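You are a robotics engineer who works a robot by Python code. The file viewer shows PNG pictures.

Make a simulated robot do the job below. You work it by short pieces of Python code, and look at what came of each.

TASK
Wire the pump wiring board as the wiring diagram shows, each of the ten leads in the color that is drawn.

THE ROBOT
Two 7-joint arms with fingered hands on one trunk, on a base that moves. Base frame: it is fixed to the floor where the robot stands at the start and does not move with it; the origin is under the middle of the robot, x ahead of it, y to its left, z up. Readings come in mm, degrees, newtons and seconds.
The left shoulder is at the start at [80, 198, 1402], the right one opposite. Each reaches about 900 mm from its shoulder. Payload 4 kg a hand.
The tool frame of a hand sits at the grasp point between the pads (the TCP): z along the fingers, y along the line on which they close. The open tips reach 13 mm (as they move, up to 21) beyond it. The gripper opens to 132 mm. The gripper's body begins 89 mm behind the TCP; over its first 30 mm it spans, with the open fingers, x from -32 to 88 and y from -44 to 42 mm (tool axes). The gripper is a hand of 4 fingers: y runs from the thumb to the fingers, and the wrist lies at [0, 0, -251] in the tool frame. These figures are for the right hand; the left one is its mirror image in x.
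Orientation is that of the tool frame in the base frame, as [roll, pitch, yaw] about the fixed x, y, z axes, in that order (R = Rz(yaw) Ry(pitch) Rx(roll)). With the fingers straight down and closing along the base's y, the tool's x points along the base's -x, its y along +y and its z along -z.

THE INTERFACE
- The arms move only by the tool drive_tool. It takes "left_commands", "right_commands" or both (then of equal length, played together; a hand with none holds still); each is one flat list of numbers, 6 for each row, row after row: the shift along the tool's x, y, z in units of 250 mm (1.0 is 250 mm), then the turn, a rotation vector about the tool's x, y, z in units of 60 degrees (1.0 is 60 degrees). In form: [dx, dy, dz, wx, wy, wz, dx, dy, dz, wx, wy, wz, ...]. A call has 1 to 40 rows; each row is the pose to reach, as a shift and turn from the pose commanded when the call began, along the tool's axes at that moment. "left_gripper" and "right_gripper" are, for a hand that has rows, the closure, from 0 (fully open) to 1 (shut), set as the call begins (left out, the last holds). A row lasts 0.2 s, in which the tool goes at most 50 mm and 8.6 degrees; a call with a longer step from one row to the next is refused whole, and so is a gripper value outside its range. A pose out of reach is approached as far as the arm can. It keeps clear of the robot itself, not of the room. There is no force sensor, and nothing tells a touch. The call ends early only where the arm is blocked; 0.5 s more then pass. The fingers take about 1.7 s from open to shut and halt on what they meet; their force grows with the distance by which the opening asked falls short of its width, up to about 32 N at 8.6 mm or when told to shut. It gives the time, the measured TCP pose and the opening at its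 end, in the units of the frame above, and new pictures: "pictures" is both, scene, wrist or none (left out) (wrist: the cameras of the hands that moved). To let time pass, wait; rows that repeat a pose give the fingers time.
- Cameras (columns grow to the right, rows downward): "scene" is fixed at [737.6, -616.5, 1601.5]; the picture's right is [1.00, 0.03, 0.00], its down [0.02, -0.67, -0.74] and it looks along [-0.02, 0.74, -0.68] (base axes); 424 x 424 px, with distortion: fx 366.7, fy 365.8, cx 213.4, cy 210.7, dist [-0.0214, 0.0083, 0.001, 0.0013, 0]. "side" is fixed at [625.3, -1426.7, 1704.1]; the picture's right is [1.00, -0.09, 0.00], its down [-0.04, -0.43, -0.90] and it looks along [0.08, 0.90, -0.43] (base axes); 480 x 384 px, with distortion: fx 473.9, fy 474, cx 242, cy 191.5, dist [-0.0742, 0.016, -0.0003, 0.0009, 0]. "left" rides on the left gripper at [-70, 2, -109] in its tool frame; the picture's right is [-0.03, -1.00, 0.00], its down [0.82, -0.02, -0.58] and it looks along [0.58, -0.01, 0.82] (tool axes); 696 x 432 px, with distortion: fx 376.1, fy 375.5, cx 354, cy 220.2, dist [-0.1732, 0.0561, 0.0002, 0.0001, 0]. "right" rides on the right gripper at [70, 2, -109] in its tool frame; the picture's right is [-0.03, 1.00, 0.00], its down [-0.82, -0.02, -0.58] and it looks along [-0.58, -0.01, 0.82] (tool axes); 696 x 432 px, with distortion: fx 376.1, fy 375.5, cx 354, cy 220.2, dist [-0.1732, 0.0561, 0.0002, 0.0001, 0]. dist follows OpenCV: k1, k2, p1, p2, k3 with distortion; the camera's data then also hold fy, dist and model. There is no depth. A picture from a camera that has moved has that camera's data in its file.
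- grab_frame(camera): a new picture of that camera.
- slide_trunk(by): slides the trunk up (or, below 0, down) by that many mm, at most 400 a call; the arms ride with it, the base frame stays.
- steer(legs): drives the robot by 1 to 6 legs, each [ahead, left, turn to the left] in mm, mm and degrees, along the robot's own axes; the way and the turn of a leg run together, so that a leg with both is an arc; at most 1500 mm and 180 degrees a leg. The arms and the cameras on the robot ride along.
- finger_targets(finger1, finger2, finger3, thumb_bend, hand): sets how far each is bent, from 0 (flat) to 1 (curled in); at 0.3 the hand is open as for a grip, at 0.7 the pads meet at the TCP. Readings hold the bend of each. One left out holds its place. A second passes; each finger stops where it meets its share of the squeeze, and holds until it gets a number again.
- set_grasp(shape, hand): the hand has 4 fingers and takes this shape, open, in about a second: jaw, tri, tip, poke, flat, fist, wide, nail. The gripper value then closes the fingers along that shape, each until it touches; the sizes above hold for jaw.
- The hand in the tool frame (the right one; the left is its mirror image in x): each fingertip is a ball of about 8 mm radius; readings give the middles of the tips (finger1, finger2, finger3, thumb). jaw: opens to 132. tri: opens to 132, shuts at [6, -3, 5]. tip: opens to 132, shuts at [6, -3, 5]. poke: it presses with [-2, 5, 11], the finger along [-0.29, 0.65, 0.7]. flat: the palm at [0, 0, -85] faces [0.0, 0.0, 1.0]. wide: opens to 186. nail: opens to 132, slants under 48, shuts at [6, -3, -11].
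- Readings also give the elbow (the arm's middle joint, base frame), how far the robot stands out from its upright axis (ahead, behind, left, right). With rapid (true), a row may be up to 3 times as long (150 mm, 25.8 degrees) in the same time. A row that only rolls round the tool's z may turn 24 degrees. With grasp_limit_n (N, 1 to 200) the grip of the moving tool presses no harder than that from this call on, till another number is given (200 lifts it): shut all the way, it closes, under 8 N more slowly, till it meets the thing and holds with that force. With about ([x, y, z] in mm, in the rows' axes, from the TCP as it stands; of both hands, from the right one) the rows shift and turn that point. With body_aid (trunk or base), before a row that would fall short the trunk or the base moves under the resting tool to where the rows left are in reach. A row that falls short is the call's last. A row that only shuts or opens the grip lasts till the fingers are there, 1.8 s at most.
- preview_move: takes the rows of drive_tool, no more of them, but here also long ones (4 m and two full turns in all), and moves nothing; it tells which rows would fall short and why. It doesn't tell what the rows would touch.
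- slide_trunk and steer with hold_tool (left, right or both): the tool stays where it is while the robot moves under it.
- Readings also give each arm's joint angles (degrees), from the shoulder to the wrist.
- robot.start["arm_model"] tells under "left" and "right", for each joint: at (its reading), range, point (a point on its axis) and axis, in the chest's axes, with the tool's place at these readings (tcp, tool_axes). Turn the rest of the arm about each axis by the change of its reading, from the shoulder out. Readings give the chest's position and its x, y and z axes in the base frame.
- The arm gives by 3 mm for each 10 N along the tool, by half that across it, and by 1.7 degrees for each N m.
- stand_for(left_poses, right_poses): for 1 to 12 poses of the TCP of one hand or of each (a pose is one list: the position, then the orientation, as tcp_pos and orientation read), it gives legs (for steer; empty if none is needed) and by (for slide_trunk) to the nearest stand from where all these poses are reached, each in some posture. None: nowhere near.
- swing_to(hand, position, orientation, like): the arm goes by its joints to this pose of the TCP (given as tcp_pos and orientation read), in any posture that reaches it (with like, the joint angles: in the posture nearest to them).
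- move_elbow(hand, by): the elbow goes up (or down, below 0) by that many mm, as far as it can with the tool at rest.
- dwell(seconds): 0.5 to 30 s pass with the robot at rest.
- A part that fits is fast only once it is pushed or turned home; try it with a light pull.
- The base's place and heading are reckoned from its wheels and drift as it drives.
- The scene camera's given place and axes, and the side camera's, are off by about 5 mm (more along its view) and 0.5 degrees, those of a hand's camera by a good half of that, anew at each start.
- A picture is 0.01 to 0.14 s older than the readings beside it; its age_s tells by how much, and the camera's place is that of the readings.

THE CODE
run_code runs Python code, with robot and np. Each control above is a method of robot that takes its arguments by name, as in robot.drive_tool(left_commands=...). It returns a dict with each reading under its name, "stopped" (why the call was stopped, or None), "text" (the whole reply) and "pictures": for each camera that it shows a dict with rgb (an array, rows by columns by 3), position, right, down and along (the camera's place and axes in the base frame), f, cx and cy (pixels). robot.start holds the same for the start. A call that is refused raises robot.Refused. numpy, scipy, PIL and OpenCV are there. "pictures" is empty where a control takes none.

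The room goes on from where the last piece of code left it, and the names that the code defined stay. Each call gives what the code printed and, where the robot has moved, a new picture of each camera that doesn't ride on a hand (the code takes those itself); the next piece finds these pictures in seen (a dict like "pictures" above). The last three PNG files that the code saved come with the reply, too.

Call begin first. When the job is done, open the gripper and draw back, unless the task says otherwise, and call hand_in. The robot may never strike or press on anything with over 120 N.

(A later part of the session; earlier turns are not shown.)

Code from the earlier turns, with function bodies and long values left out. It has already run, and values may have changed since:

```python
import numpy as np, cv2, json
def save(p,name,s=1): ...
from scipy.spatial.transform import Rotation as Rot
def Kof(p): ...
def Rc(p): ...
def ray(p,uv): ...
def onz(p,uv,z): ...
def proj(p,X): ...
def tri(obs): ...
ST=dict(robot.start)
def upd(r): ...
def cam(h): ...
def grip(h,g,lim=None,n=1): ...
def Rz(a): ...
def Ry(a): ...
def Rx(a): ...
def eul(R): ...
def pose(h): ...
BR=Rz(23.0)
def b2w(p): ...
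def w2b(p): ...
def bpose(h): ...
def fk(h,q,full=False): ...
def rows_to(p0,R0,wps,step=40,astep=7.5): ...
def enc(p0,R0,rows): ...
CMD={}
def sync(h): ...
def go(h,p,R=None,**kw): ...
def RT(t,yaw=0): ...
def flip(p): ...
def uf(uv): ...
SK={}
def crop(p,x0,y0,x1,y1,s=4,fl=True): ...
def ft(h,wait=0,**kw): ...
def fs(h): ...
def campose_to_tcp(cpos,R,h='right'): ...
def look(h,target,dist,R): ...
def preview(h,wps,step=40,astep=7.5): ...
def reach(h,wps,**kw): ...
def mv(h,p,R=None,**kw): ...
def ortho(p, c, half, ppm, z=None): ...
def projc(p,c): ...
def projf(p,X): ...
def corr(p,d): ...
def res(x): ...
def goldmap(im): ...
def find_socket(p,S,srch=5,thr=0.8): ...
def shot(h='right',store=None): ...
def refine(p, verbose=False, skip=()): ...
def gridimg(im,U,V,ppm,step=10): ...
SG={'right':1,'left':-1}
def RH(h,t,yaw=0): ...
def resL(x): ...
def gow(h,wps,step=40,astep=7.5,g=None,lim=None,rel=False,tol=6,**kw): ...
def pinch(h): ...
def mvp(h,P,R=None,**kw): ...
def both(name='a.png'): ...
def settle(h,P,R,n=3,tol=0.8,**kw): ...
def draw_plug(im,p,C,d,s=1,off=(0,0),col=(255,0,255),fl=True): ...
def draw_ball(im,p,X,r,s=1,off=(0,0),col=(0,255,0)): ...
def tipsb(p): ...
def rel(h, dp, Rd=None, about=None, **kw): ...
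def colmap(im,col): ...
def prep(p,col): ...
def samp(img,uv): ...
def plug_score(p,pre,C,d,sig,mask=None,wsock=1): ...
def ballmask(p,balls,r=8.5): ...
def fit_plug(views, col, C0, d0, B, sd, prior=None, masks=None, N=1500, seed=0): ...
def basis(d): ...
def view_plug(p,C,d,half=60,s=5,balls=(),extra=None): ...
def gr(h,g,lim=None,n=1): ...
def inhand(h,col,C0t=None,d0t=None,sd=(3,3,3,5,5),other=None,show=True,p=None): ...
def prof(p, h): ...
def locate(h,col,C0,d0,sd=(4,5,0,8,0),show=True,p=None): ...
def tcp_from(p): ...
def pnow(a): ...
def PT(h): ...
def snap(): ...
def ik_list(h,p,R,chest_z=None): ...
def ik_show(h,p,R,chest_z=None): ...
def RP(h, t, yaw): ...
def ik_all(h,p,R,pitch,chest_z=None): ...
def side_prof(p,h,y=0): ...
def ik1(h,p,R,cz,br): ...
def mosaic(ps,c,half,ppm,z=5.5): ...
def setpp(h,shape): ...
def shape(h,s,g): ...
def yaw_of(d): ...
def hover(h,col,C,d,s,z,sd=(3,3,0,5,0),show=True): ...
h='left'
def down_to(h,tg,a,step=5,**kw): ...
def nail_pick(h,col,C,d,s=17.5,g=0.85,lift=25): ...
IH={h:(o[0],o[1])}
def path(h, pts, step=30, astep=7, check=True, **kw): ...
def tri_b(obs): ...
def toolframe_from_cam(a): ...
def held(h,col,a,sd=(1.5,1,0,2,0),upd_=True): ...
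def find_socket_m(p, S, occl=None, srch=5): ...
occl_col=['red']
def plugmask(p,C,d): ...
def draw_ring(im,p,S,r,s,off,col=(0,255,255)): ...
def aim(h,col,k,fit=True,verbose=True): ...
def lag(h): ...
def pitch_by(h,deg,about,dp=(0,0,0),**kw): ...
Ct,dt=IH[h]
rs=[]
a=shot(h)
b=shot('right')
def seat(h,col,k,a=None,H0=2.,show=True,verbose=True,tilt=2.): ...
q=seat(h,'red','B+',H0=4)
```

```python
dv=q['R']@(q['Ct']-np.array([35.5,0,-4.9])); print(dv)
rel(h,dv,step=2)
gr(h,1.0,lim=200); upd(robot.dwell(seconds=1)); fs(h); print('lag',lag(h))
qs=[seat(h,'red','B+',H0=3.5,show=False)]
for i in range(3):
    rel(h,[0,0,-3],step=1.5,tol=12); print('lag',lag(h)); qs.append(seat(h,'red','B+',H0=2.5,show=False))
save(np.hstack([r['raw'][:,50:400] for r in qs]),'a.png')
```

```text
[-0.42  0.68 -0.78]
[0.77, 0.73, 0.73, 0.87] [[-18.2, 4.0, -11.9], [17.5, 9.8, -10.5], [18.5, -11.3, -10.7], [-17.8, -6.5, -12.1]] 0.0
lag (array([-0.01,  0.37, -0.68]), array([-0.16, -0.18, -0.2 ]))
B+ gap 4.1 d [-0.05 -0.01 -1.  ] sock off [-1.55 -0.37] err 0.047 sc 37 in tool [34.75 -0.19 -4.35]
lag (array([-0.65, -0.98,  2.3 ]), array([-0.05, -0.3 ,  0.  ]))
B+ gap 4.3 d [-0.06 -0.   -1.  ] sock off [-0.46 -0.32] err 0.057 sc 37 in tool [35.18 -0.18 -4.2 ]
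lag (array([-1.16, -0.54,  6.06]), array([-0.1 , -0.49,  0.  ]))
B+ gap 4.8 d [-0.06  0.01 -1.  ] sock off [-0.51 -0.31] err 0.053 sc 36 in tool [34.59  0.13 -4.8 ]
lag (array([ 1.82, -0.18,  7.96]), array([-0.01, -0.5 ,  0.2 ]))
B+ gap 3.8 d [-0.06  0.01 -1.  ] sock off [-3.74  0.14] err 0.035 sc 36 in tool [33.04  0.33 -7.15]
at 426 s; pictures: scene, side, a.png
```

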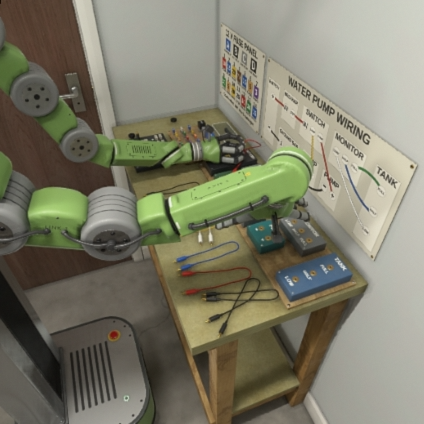

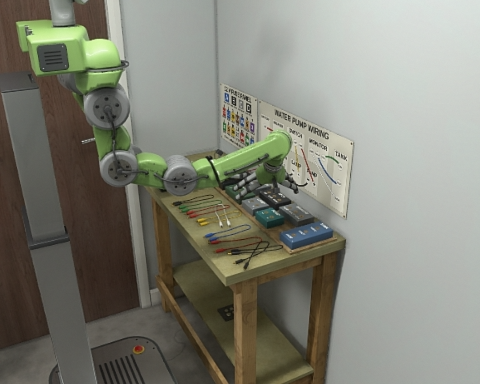

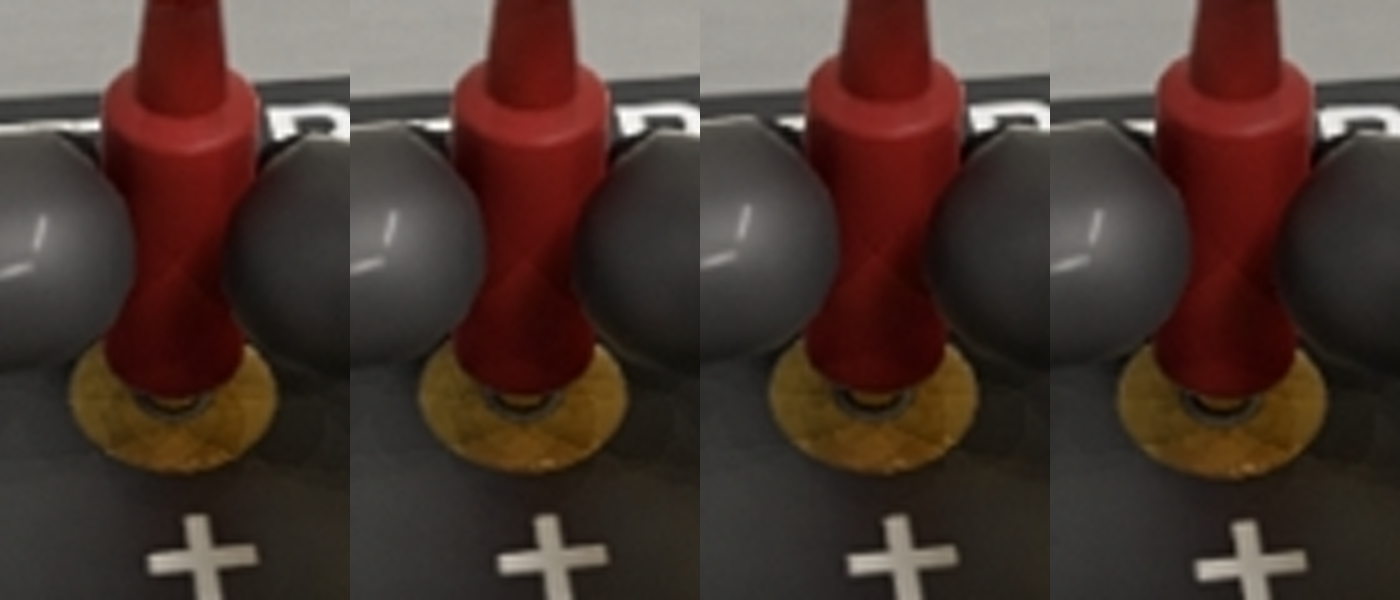

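```python
rel(h,[0,0,6],step=2,tol=12); print('lag',lag(h))
qs=[]
for i in range(3):
    pitch_by(h,1.3,np.array([41.,0,-4.9]),tol=12); print('lag',lag(h),'pitch',np.degrees(np.arccos(-bpose(h)[1][2,2]))); qs.append(seat(h,'red','B+',H0=2.5,show=False))
save(np.hstack([r['raw'][:,50:400] for r in qs]),'a.png')
```

```text
lag (array([ 1.64, -0.04,  2.04]), array([-0.1 , -0.09,  0.  ]))
lag (array([ 1.03, -0.36,  1.34]), array([-0.25,  0.09,  0.  ])) pitch 89.2445015589533
B+ gap 4.4 d [-0.05  0.   -1.  ] sock off [-2.83  1.14] err 0.055 sc 38 in tool [33.75  0.42 -5.63]
lag (array([0.38, 0.52, 1.18]), array([-0.06, -0.19, -0.1 ])) pitch 90.7992982185332
B+ gap 4.1 d [-0.04  0.   -1.  ] sock off [-2.63 -1.26] err 0.049 sc 38 in tool [33.62  0.2  -5.5 ]
lag (array([ 1.62, -1.54,  1.63]), array([-0.19,  0.04, -0.2 ])) pitch 91.89026980720118
B+ gap 3.8 d [-0.02  0.   -1.  ] sock off [-3.28 -0.78] err 0.042 sc 38 in tool [33.57  0.4  -5.85]
at 429 s; pictures: scene, side, a.png
```

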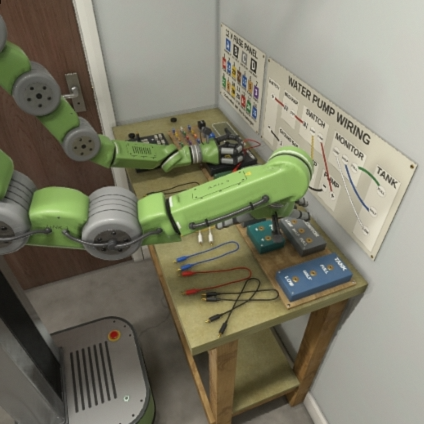

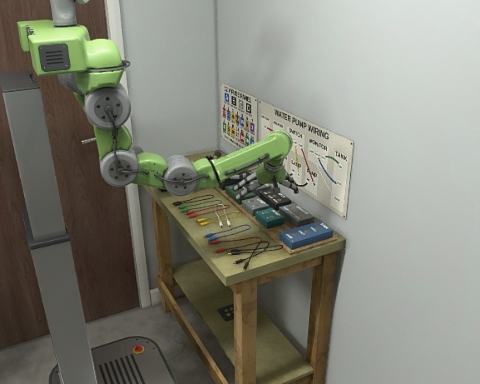

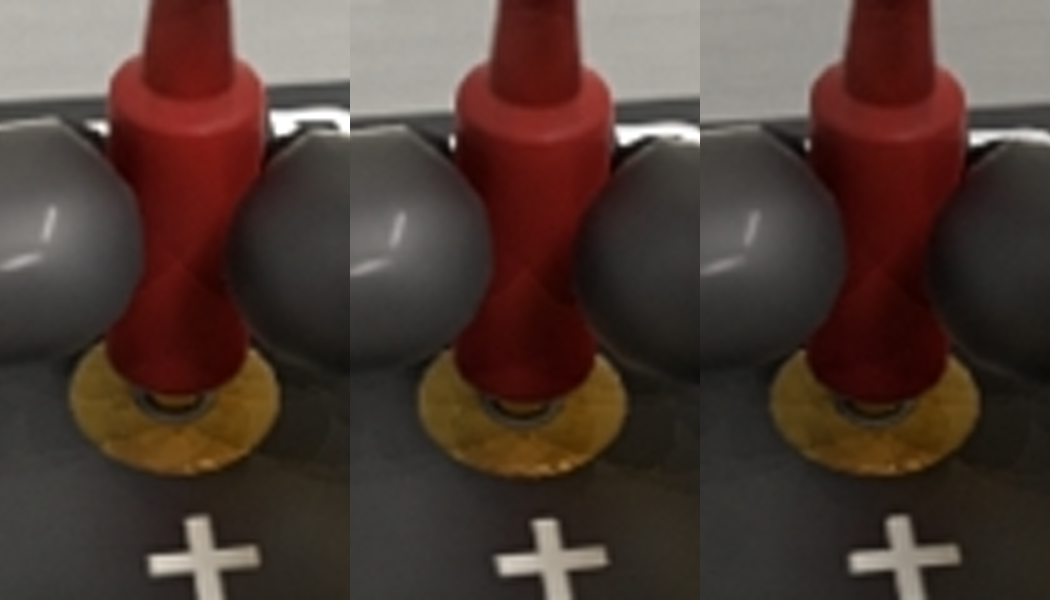

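```python
pitch_by(h,-1.5,np.array([41.,0,-4.9]),tol=12)
qs=[]
for i in range(4):
    rel(h,[0,0,1.5],step=1,tol=12); print('lag',lag(h)); qs.append(seat(h,'red','B+',H0=4.5,show=False))
save(np.hstack([r['raw'][:,50:400] for r in qs]),'a.png')
```

```text
lag (array([0.28, 0.  , 0.03]), array([-0.29,  0.04, -0.2 ]))
B+ gap 4.2 d [-0.02  0.   -1.  ] sock off [-3.26  0.38] err 0.041 sc 38 in tool [32.69  0.39 -6.15]
lag (array([-0.2 ,  0.01, -1.38]), array([-0.52, -0.  , -0.1 ]))
B+ gap 3.7 d [-0.02 -0.   -1.  ] sock off [-3.25  0.46] err 0.043 sc 38 in tool [33.27  0.46 -5.64]
lag (array([-0.08,  0.19, -2.85]), array([-0.37,  0.13, -0.  ]))
B+ gap 3.7 d [-0.03 -0.   -1.  ] sock off [-3.27  0.37] err 0.035 sc 38 in tool [33.34  0.3  -5.71]
lag (array([ 1.36, -2.13, -1.88]), array([-0.39, -0.  , -0.1 ]))
B+ gap 8.6 d [ 0.01 -0.01 -1.  ] sock off [-3.47  0.24] err 0.031 sc 38 in tool [32.32  0.4  -5.63]
at 432 s; pictures: scene, side, a.png
```

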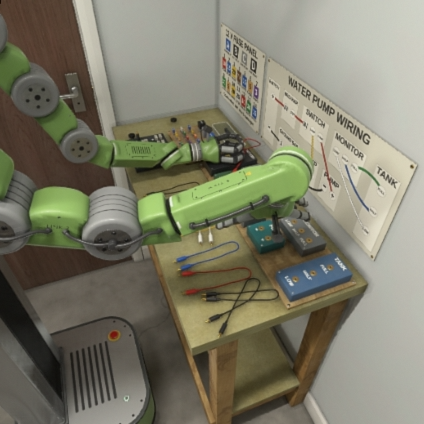

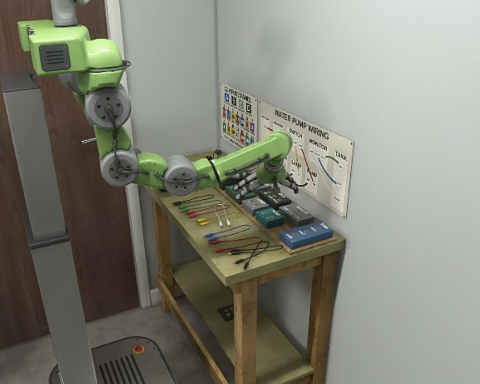

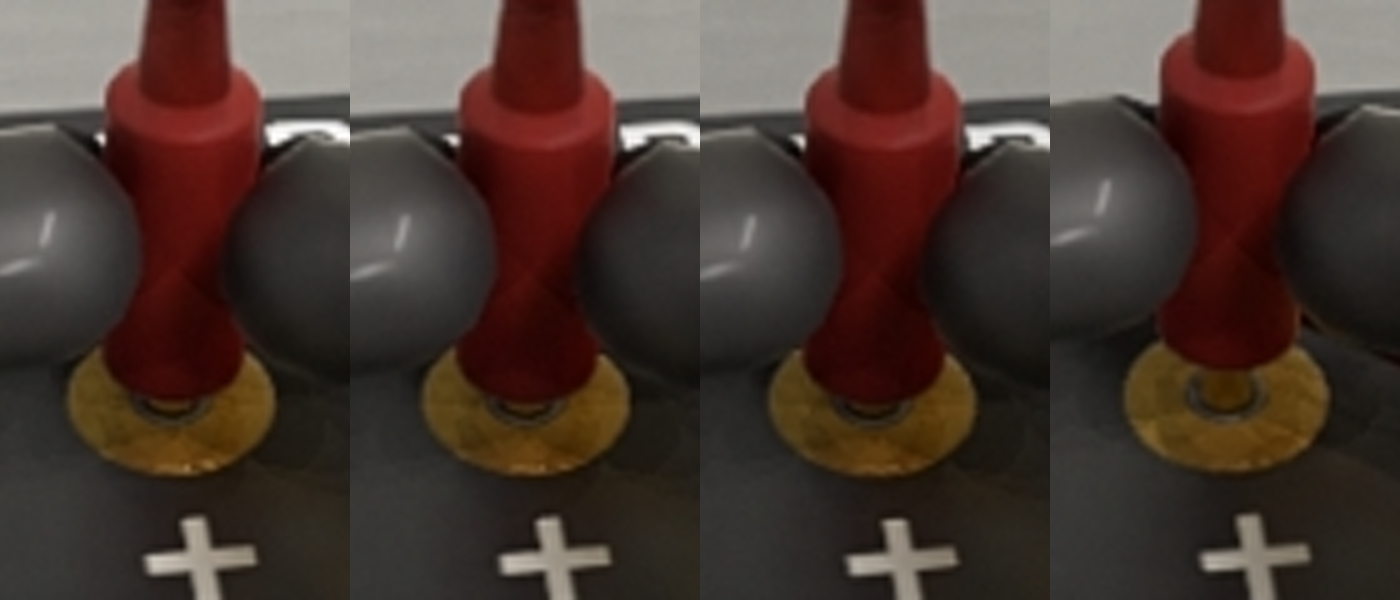

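```python
qs=[];H=8
for i in range(8):
    rel(h,[0,0,-1.5],step=1,tol=12); L=lag(h)[0]; q=seat(h,'red','B+',H0=H-0.5,show=False,verbose=False); H=q['gap']; qs.append(q)
    print('lag',L,'gap %.1f'%H,q['d'],q['Ct'],(q['S']-SK['B+'])[:2])
save(np.vstack([np.hstack([r['raw'][200:520,50:400] for r in qs[:4]]),np.hstack([r['raw'][200:520,50:400] for r in qs[4:]])]),'a.png')
```

```text
lag [ 1.43 -2.17 -0.36] gap 8.4 [ 0.01 -0.   -1.  ] [32.39  0.41 -5.72] [-3.49  0.21]
lag [ 1.25 -1.98  0.71] gap 8.5 [ 0.01 -0.01 -1.  ] [32.69  0.33 -5.14] [-1.72  1.01]
lag [-1.03 -0.45  0.6 ] gap 7.9 [ 0.03 -0.01 -1.  ] [31.89  0.4  -5.68] [-3.04  1.06]
lag [-1.2  -0.36  1.89] gap 8.1 [ 0.05 -0.01 -1.  ] [31.51  0.31 -5.73] [-2.97  1.04]
lag [-0.13  0.37  4.19] gap 5.9 [-0.03 -0.   -1.  ] [33.88  0.24 -4.83] [-3.09  1.22]
lag [-0.21  0.43  5.19] gap 4.7 [-0.05  0.   -1.  ] [34.59  0.17 -4.54] [-2.96  1.21]
lag [-0.36  0.07  7.29] gap 4.5 [-0.05  0.   -1.  ] [33.84  0.2  -5.34] [-1.94 -0.31]
lag [-0.15 -0.04  8.37] gap 4.5 [-0.04  0.   -1.  ] [33.44  0.22 -5.69] [-1.98 -0.28]
at 436 s; pictures: scene, side, a.png
```

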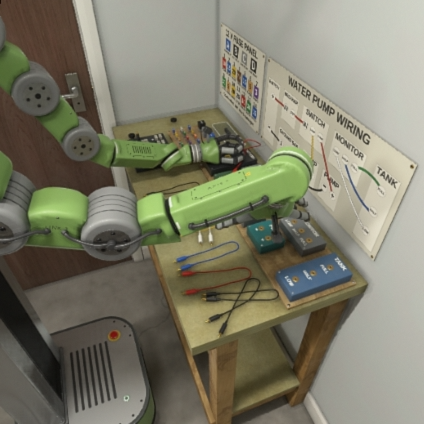

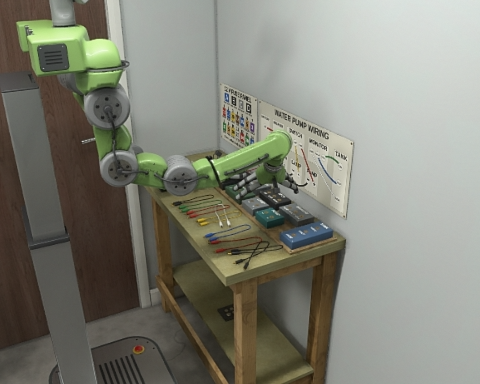

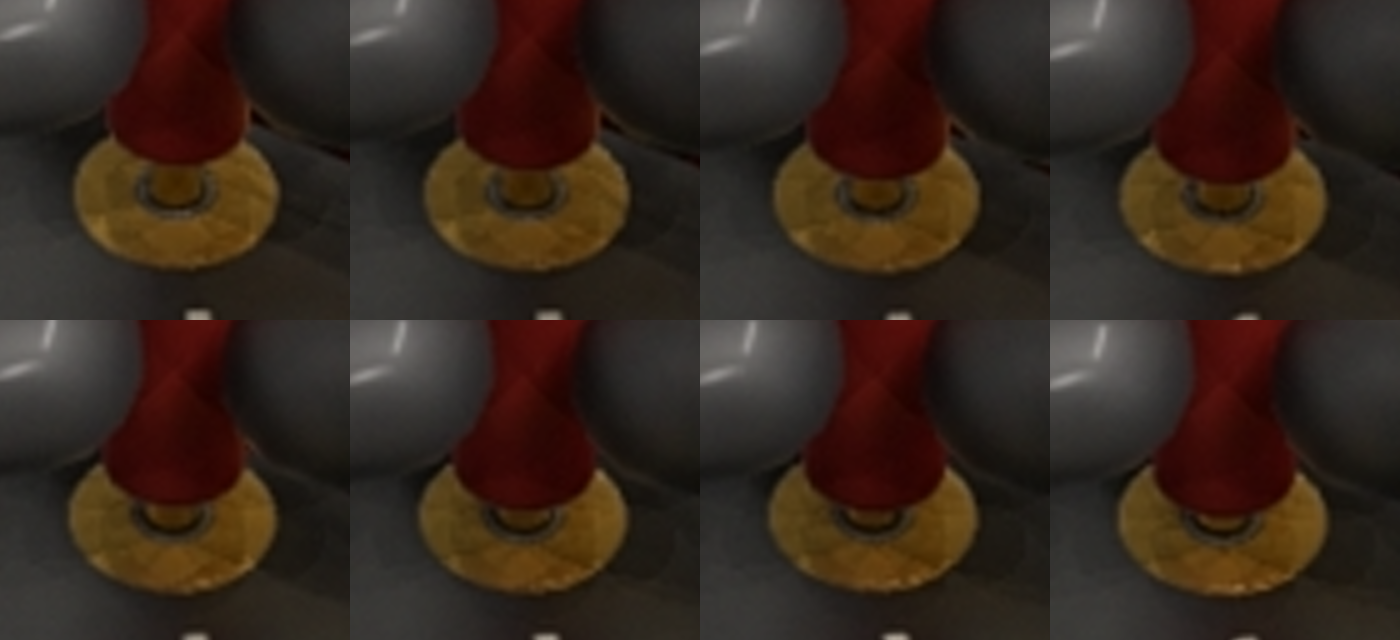

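```python
rel(h,[0,0,3],step=1.5,tol=12)
qs=[]
for dp in ([1.5,0,0],[-3,0,0],[1.5,1.5,0],[0,-3,0],[0,1.5,0]):
    rel(h,dp,step=0.75,tol=12); L=lag(h)[0]; q=seat(h,'red','B+',H0=3,show=False,verbose=False); qs.append(q)
    print(dp,'lag',L,'gap %.1f'%q['gap'],q['d'],q['Ct'],(q['S']-SK['B+'])[:2])
save(np.hstack([r['raw'][0:520,80:370] for r in qs]),'a.png')
```

```text
[1.5, 0, 0] lag [-1.57 -0.    5.3 ] gap 4.3 [-0.04 -0.   -1.  ] [33.07  0.23 -6.22] [-1.34  0.3 ]
[-3, 0, 0] lag [ 1.09 -0.07  5.29] gap 4.3 [-0.03  0.   -1.  ] [33.01  0.38 -5.77] [-1.23  0.29]
[1.5, 1.5, 0] lag [-0.27 -1.29  5.27] gap 3.7 [-0.03 -0.   -1.  ] [32.34  0.19 -7.14] [-2.9  0.4]
[0, -3, 0] lag [ 0.84 -0.4   4.71] gap 4.2 [-0.03  0.   -1.  ] [32.89  0.55 -6.23] [-2.91 -0.34]
[0, 1.5, 0] lag [ 0.8  -1.71  4.7 ] gap 4.5 [-0.02  0.   -1.  ] [32.52  0.44 -6.26] [-2.98 -0.23]
at 441 s; pictures: scene, side, a.png
```

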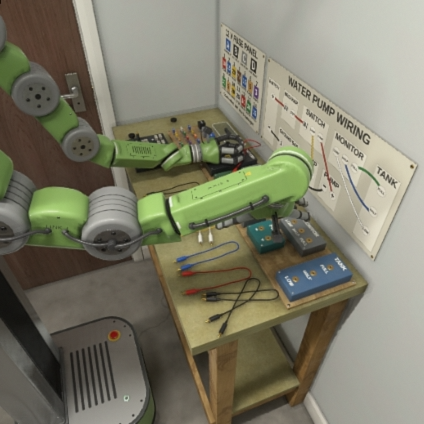

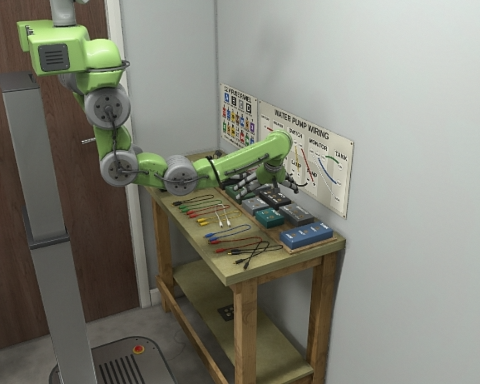

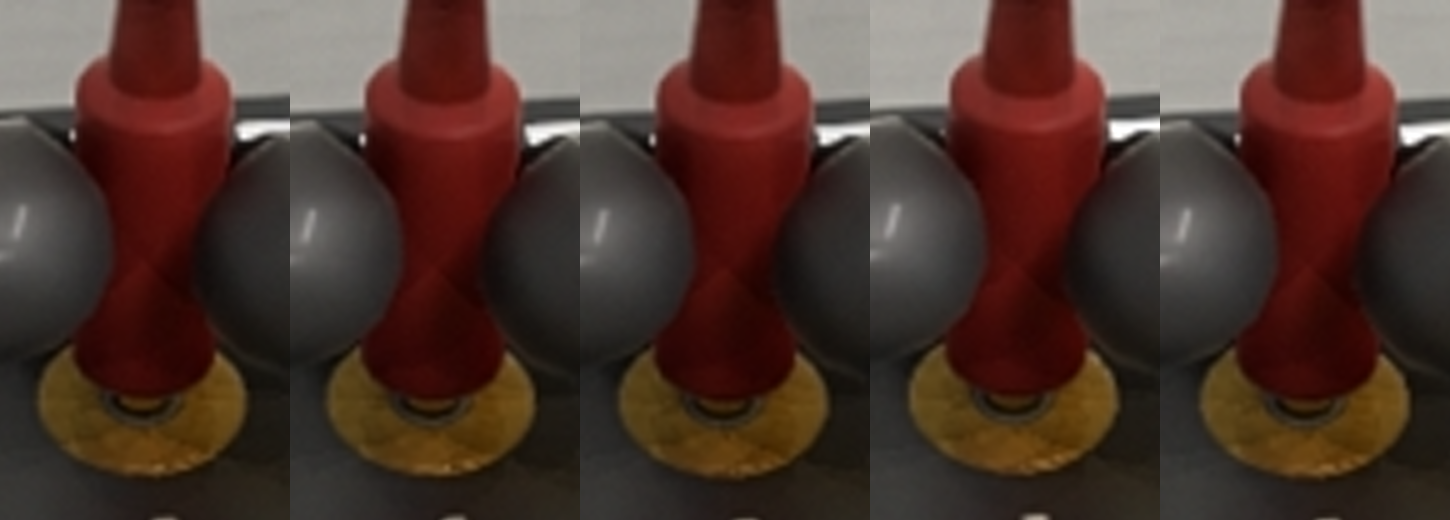

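```python
rel(h,[0,0,5],step=1.5,tol=12); print(lag(h))
gr(h,0.8,lim=200); upd(robot.dwell(seconds=1))
def back(h,dist,up=0,**kw):
    R=BR.T@CMD[h][1]; z=R[:,2].copy(); z[2]=0; z/=np.linalg.norm(z); return rel(h,-z*dist+[0,0,up],**kw)
back(h,30,4,step=6)
a1=shot(h); b=shot('right')
print(path(h,[([335,575,100],70,-8),([345,575,110],50,-8)],step=15),ST['left_joint angles'])
a2=shot(h)
def zoom(p,X,half=50,s=5,fl=False):
    uv=projf(p,b2w(X))
    if fl: uv=np.array([695,431])-uv
    x0=int(np.clip(uv[0]-half,0,696-2*half));y0=int(np.clip(uv[1]-half,0,432-2*half)); return crop(p,x0,y0,x0+2*half,y0+2*half,s,fl)
X=SK['B+']+[0,0,10]
save(np.hstack([zoom(a1,X),zoom(a2,X),zoom(b,X,25,10,True)]),'a.png')
```

```text
(array([ 0.71, -1.57, -0.26]), array([-0.34,  0.09,  0.1 ]))
True [10.0, 13.7, 8.8, 83.1, 34.0, -67.7, 88.8]
at 447 s; pictures: scene, side, a.png
```

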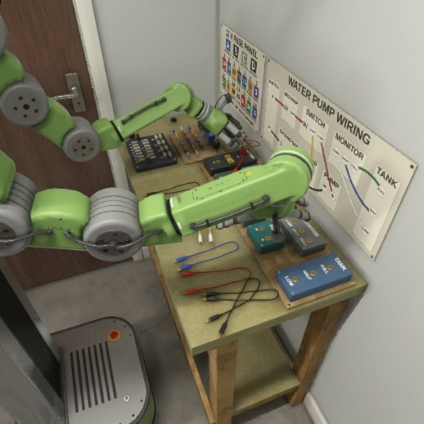

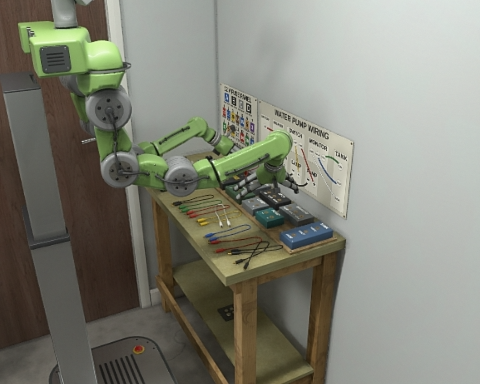

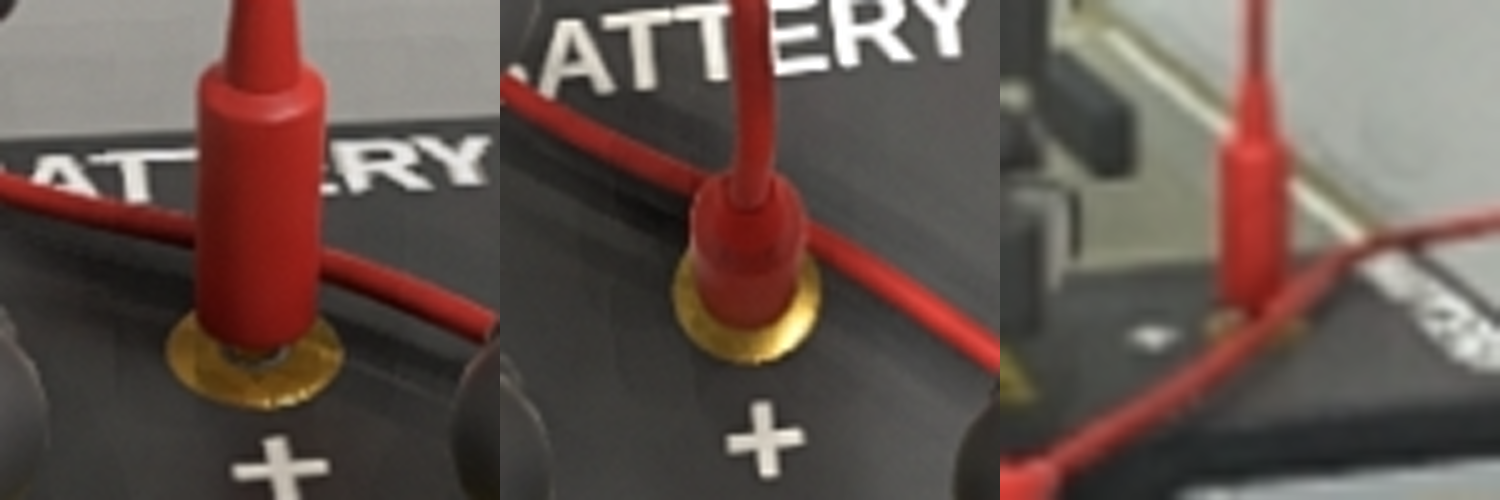

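```python
q=seat(h,'red','B+',a=a1,H0=3.5,show=False)
S=q['S']; print(S)
print(path(h,[([335,575,100],70,-8),([340,574.5,76],88,-8)],step=15),ST['left_joint angles'])
q=seat(h,'red','B+',H0=3.5,show=False)
rel(h,q['R']@(q['Ct']-np.array([18+31,0,-11.])),step=5)
q=seat(h,'red','B+',H0=3.5,show=False)
rel(h,q['R']@(q['Ct']-np.array([18+31,0,-11.])),step=5)
gr(h,1.0,lim=200); upd(robot.dwell(seconds=1)); fs(h); print('lag',lag(h))
qs=[seat(h,'red','B+',H0=3.5,show=False)]
for i in range(3):
    rel(h,[0,0,-3],step=1.5,tol=14); print('lag',lag(h)); fs(h); qs.append(seat(h,'red','B+',H0=3,show=False))
save(np.hstack([r['raw'][:,50:400] for r in qs]),'a.png')
```

```text
B+ gap 4.8 d [ 0.01 -0.01 -1.  ] sock off [-1.72  0.01] err 0.027 sc 45 in tool [36.94 -0.26 25.12]
[373.49 570.55  40.  ]
True [13.5, 14.8, -11.8, 73.6, 124.0, -27.3, -23.0]
B+ gap 4.3 d [-0.01 -0.01 -1.  ] sock off [-1.39  0.23] err 0.027 sc 44 in tool [47.34  0.58 23.81]
B+ gap 5.1 d [-0.02 -0.01 -1.  ] sock off [-2.66  1.26] err 0.019 sc 39 in tool [ 49.32   0.46 -12.02]
[0.76, 0.76, 0.76, 0.84] [[-18.0, 3.8, -10.4], [18.3, 8.0, -13.5], [17.4, -6.1, -13.0], [-19.2, -4.6, -11.2]] 0.0
lag (array([ 2.5 , -0.61,  1.75]), array([-0.02,  0.  , -0.2 ]))
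B+ gap 0.9 d [-0.   -0.02 -1.  ] sock off [-2.77  1.32] err 0.022 sc 36 in tool [ 53.06   0.64 -11.92]
lag (array([ 2.78, -0.28,  3.93]), array([ 0.04, -0.11, -0.1 ]))
[0.76, 0.76, 0.76, 0.84] [[-18.0, 3.8, -10.4], [18.3, 8.0, -13.5], [17.4, -6.1, -13.0], [-19.2, -4.6, -11.2]] 0.0
B+ gap 1.1 d [-0.01 -0.03 -1.  ] sock off [-2.14  1.53] err 0.029 sc 36 in tool [ 53.17   0.15 -11.62]
lag (array([ 2.8 , -0.33,  6.39]), array([ 0.05, -0.31, -0.3 ]))
[0.76, 0.76, 0.76, 0.84] [[-18.0, 3.8, -10.4], [18.3, 8.0, -13.5], [17.4, -6.1, -13.0], [-19.2, -4.6, -11.2]] 0.0
B+ gap 1.1 d [-0.02 -0.02 -1.  ] sock off [-3.08  0.73] err 0.016 sc 34 in tool [ 51.52   0.29 -12.48]
lag (array([1.26, 0.11, 7.89]), array([ 0.12, -0.33, -0.2 ]))
[0.76, 0.76, 0.76, 0.84] [[-18.0, 3.8, -10.4], [18.3, 8.0, -13.5], [17.4, -6.1, -13.0], [-19.2, -4.6, -11.2]] 0.0
B+ gap 0.9 d [-0.02 -0.02 -1.  ] sock off [-2.52  1.17] err 0.023 sc 34 in tool [ 51.57   0.35 -12.57]
at 456 s; pictures: scene, side, a.png
```

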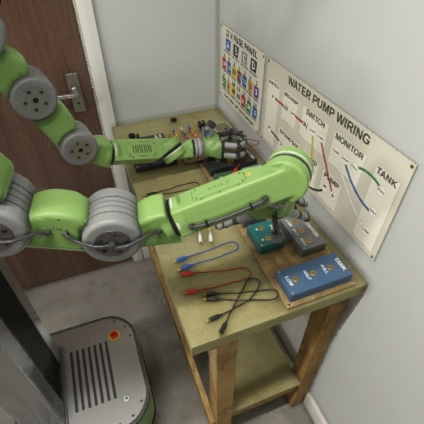

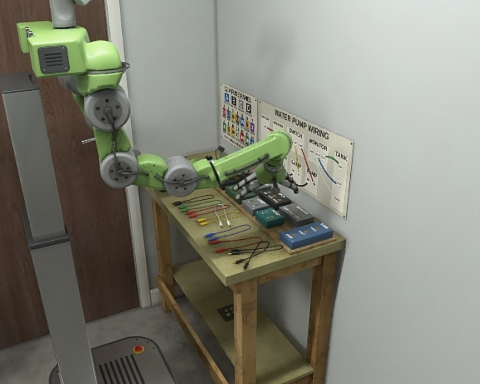

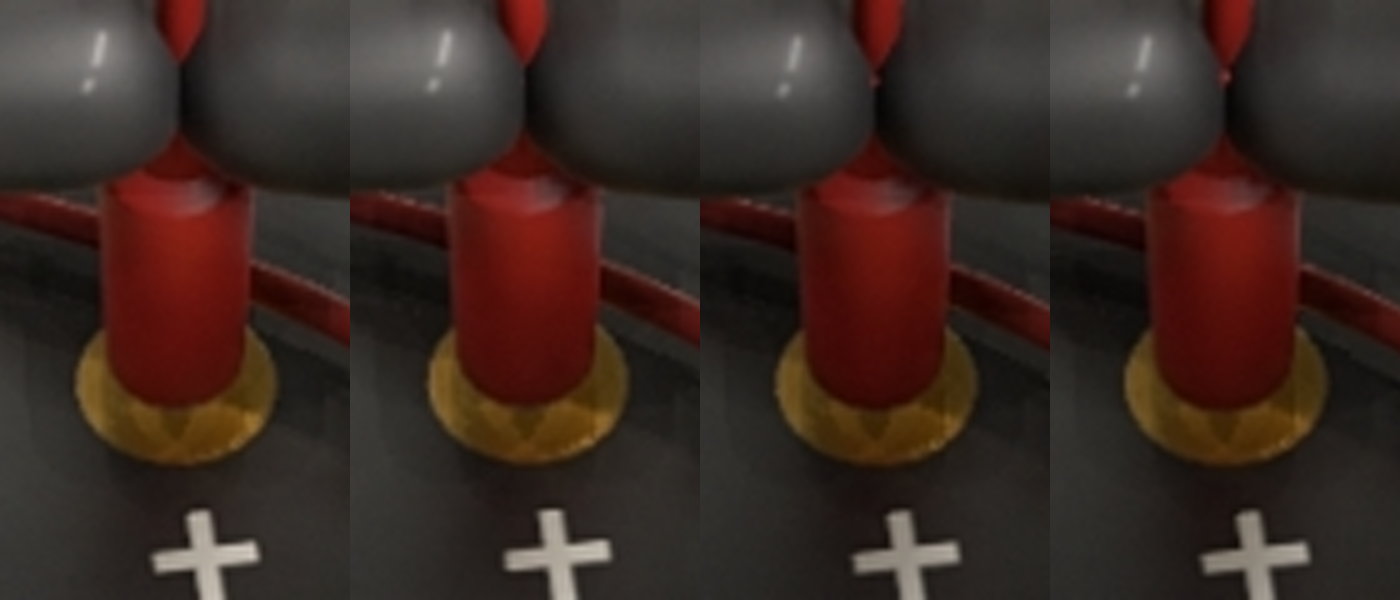

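```python
rel(h,[0,0,9],step=3,tol=14)
gr(h,0.8,lim=200); upd(robot.dwell(seconds=0.7))
back(h,35,0,step=7)
q=seat(h,'red','B+',H0=1.5)
print(path(h,[([300,570,120],80,0),([250,540,150],55,0)],step=20),ST['left_joint angles'])
a=shot(h); b=shot('right'); save(np.hstack([a['rgb'],flip(b)]),'a.png')
```

```text
B+ gap 2.7 d [ 0.02 -0.02 -1.  ] sock off [-2.82  1.84] err 0.040 sc 40 in tool [50.23  0.2  25.65]
True [3.2, -17.2, 32.9, 94.5, 19.9, -64.4, 104.7]
at 463 s; pictures: scene, side, seat.png, a.png
```

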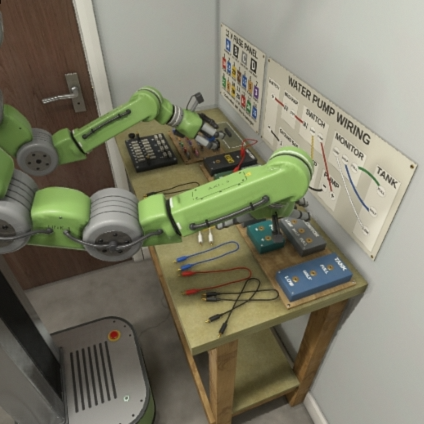

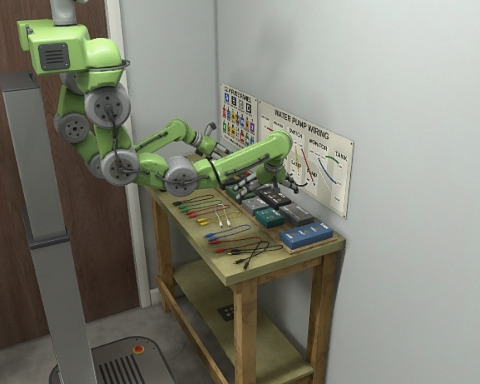

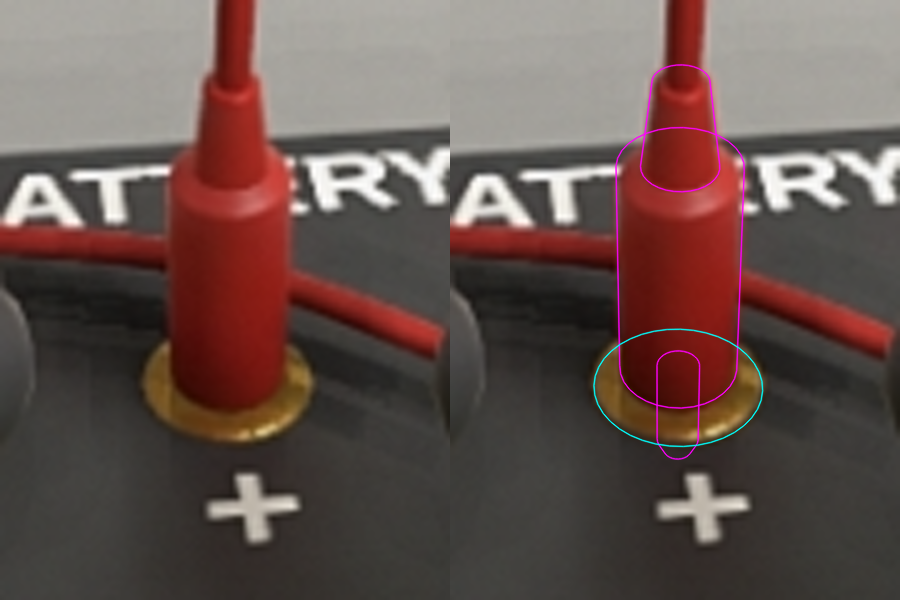

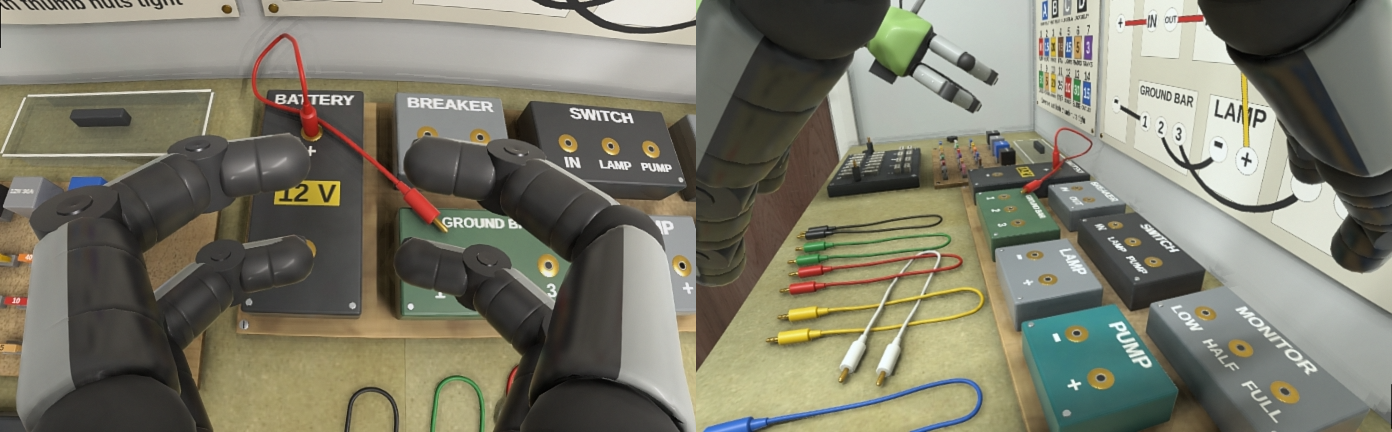

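```python
def roll_tool(h,deg):
    p,R=pose(h); sync(h); n=int(np.ceil(abs(deg)/20)); ok=True
    w=[(p,R@Rz(deg*k/n)) for k in range(1,n+1)]
    return gow(h,w,astep=21,rel=True)
mv(h,[215,545,170],RP(h,50,0)); gr(h,0.55)
q7=ST['left_joint angles'][6]; print(q7); roll_tool(h,20); print(ST['left_joint angles'][6])
sg=1 if ST['left_joint angles'][6]<q7 else -1
roll_tool(h,160 if sg==1 else -200); print(ST['left_joint angles'])
print(mv(h,[255,570,85],RH(h,50,0)),ST['left_joint angles'])
a=shot(h); print(w2b(a['position']))
save(np.hstack([zoom(a,SK['B+']+[0,0,10],40,10,True),cv2.resize(flip(a),(696,432))[:432].repeat(2,0)[:800,148:548]]),'a.png')
```

```text
107.6
87.5
[4.7, -21.8, 29.9, 108.9, 25.9, -79.2, -71.6]
True [8.3, -12.8, 20.8, 93.9, 24.0, -61.3, -83.0]
[129.7  566.65 102.14]
at 469 s; pictures: scene, side, a.png
```

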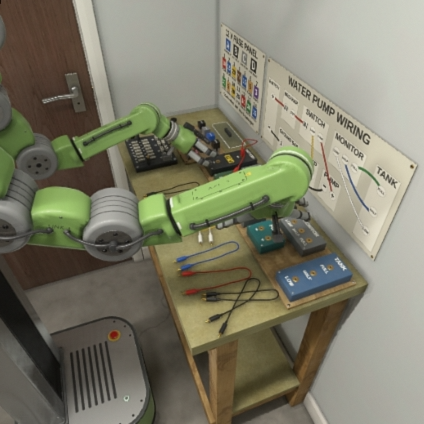

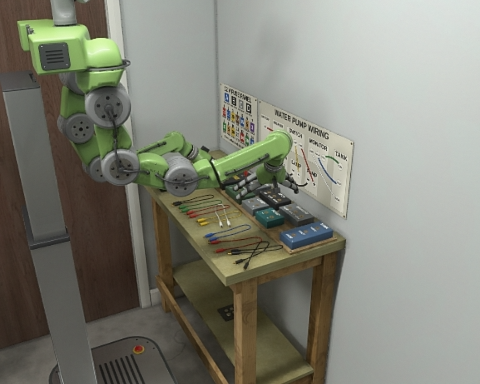

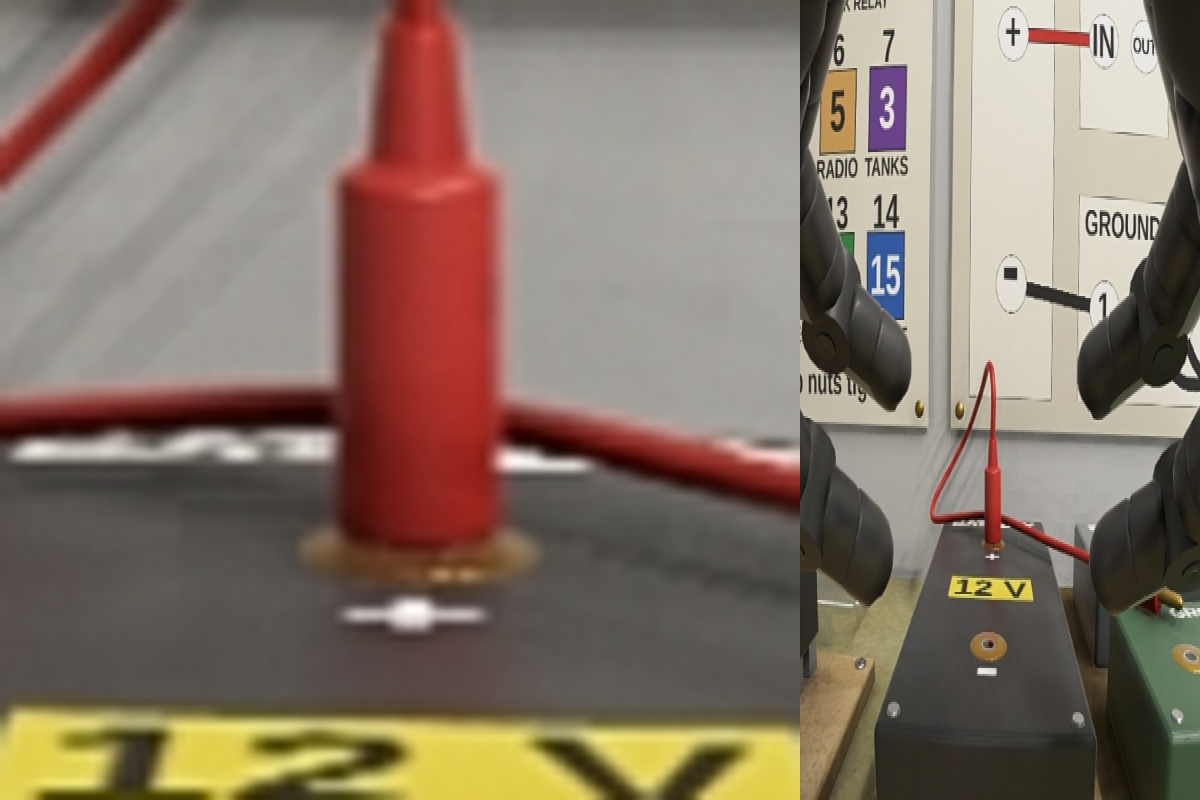

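```python
def swing(h,P,R,br=1):
    p=np.array(P,float)-R@PT(h); L=ik_list(h,p,R)[br]
    q=max(L,key=lambda x:x[2]-0.1*abs(x[0]-L[len(L)//2][0]))[1]
    r=upd(robot.swing_to(hand=h,position=[float(x) for x in b2w(p)],orientation=[float(x) for x in eul(BR@R)],like=[float(x) for x in q])); sync(h)
    print('swing',np.round(q),ST[h+'_joint angles'],pinch(h))
mv(h,[190,560,170],RH(h,50,0))
mv('right',[160,120,170],RH('right',20,50))
setpp(h,'nail')
swing(h,[230,500,190],RP(h,25,20))
print(path(h,[([290,480,120],5,35)]),ST['left_joint angles'])
a=shot(h); save(gridimg(*ortho(a,[310,490,45.5],(70,90),5),5),'a.png')
```

```text
swing [  -7.   -6.   56.   69.  128.  120. -107.] [-6.9, -6.4, 56.3, 69.5, 128.3, 119.2, -106.5] [231.01 499.03 190.2 ]
True [-4.1, 28.9, 32.2, 38.2, 137.4, 117.1, -90.0]
at 478 s; pictures: scene, side, a.png
```

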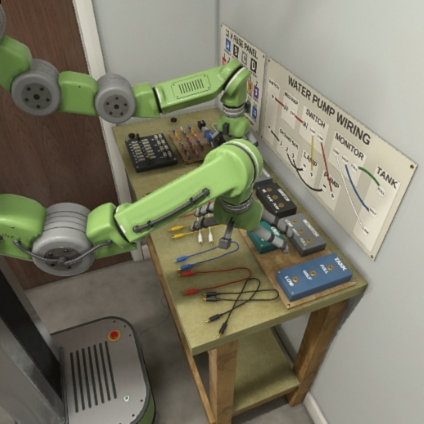

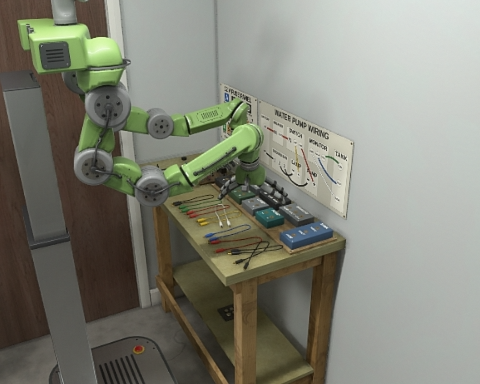

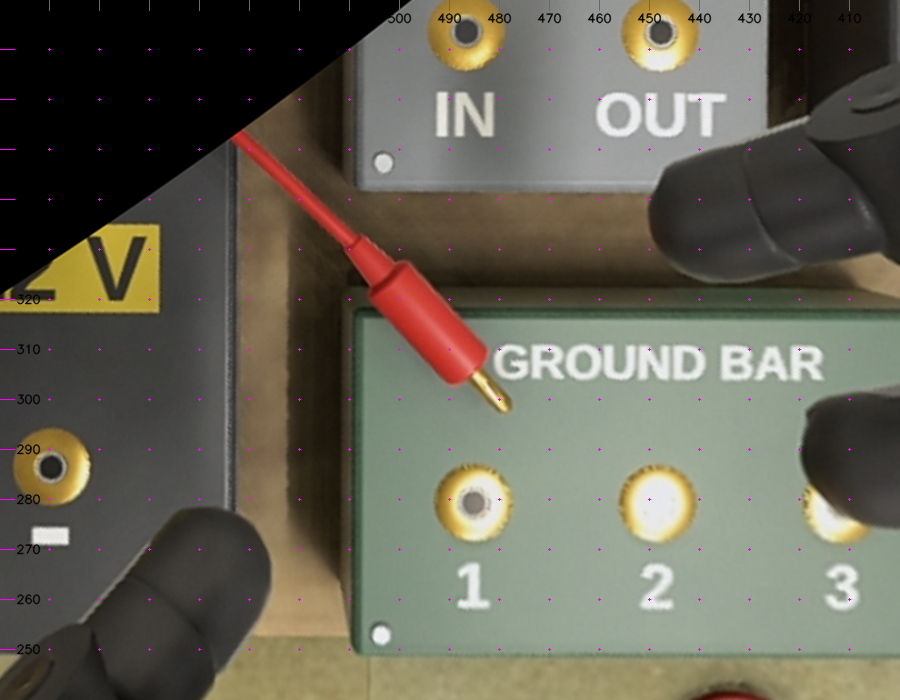

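```python
def trunk(z):
    r=upd(robot.slide_trunk(by=float(z-ST['chest position'][2]))); sync('left'); sync('right'); print('chest',ST['chest position'][2])
def nail_pick(h,col,C,d,s=17.5,z0=0.,press=1.3,lift=25,sd=(3,3,0,5,0)):
    C=np.array(C,float); C[2]=z0+5.5
    C,d,a=hover(h,col,C,d,s,z0+26,sd)
    e=(yaw_of(d)-yaw_of(-bpose(h)[1][:,0]*SG[h])+180)%360-180
    if abs(e)>3: C,d,a=hover(h,col,C,d,s,z0+26)
    tg=C-s*d; tg[2]=z0+9.8-press
    down_to(h,tg,a); print('down',pinch(h),'target',tg)
    gr(h,1.0,lim=5); upd(robot.dwell(seconds=0.7))
    rel(h,[0,0,lift],step=7); gr(h,1.0,lim=20); fs(h)
    IH[h]=(np.array([-(18+s)*SG[h],0,-4.9]),np.array([-1.*SG[h],0,0]))
    a=shot(h); C,d,sc_,Ct,dt=held(h,col,a,sd=(2,1,0,3,0)); print('held',Ct,dt,'score %.0f'%sc_)
    save(view_plug(a,C,d,80,3),'ih.png')
path(h,[([290,480,170],5,35)]); mv('right',[200,110,220],RH('right',20,50))
trunk(1320)
gr(h,0.85)
nail_pick(h,'red',[306,486,45],[-0.75,-0.66,0],z0=39.7,press=0.3)
```

```text
chest 1319.3
plug [304.65 486.1   45.2 ] [-0.74 -0.67  0.  ] score 52.9
down [318.94 497.98  49.93] target [317.6  497.87  49.2 ]
[0.75, 0.73, 0.73, 0.62] [[-17.9, 6.4, -10.0], [17.1, 11.2, -12.5], [18.0, -10.7, -12.4], [-18.9, -7.8, -9.5]] 0.3
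held [36.98  0.58 -4.9 ] [ 1.  0. -0.] score 46
at 489 s; pictures: scene, side, loc.png, ih.png
```

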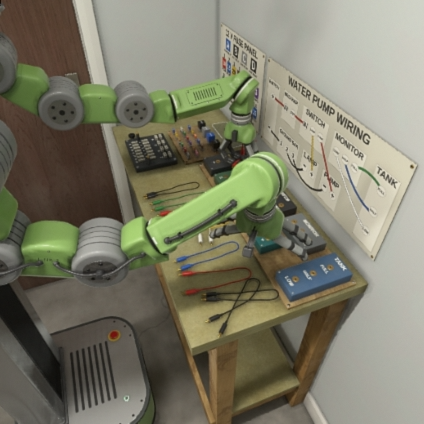

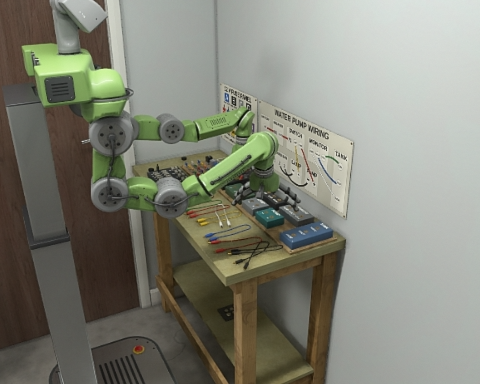

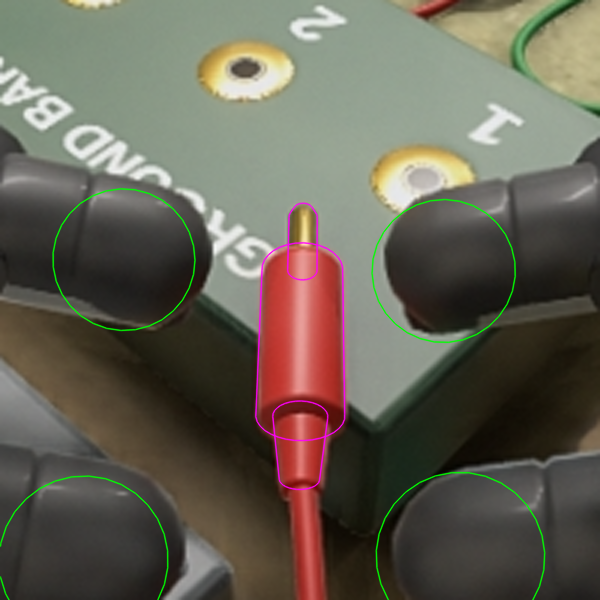

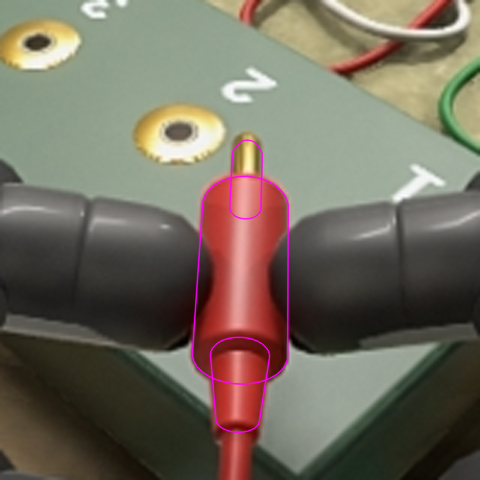

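```python
print(path(h,[([305,490,100],35,35)]))
trunk(1365)
print(path(h,[([320,485,115],70,30),([335,485,100],88,20)]),ST['left_joint angles'])
ft(h,0.5,finger1=0.52,thumb_bend=0.52)
print(path(h,[([368,485,90],89,8)],step=15),ST['left_joint angles'])
r1=aim(h,'red','KI')
save(np.hstack([r1['a']['rgb'],cv2.resize(r1['im'],None,fx=432/625,fy=432/625)]),'a.png')
```

```text
True
chest 1362.9
True [-17.5, 3.7, 12.7, 67.6, 73.7, 44.8, -4.5]
True [-10.0, 9.0, 6.5, 65.8, 62.2, 23.3, 17.9]
inhand [32.39  0.44 -4.9 ] [ 1.  0. -0.] sc 39 | d [-0.02 -0.01 -1.  ] | sock off [-2.6   0.07] err 0.005 | tip-sock [ 2.03 -0.65 21.22]
at 497 s; pictures: scene, side, a.png
```

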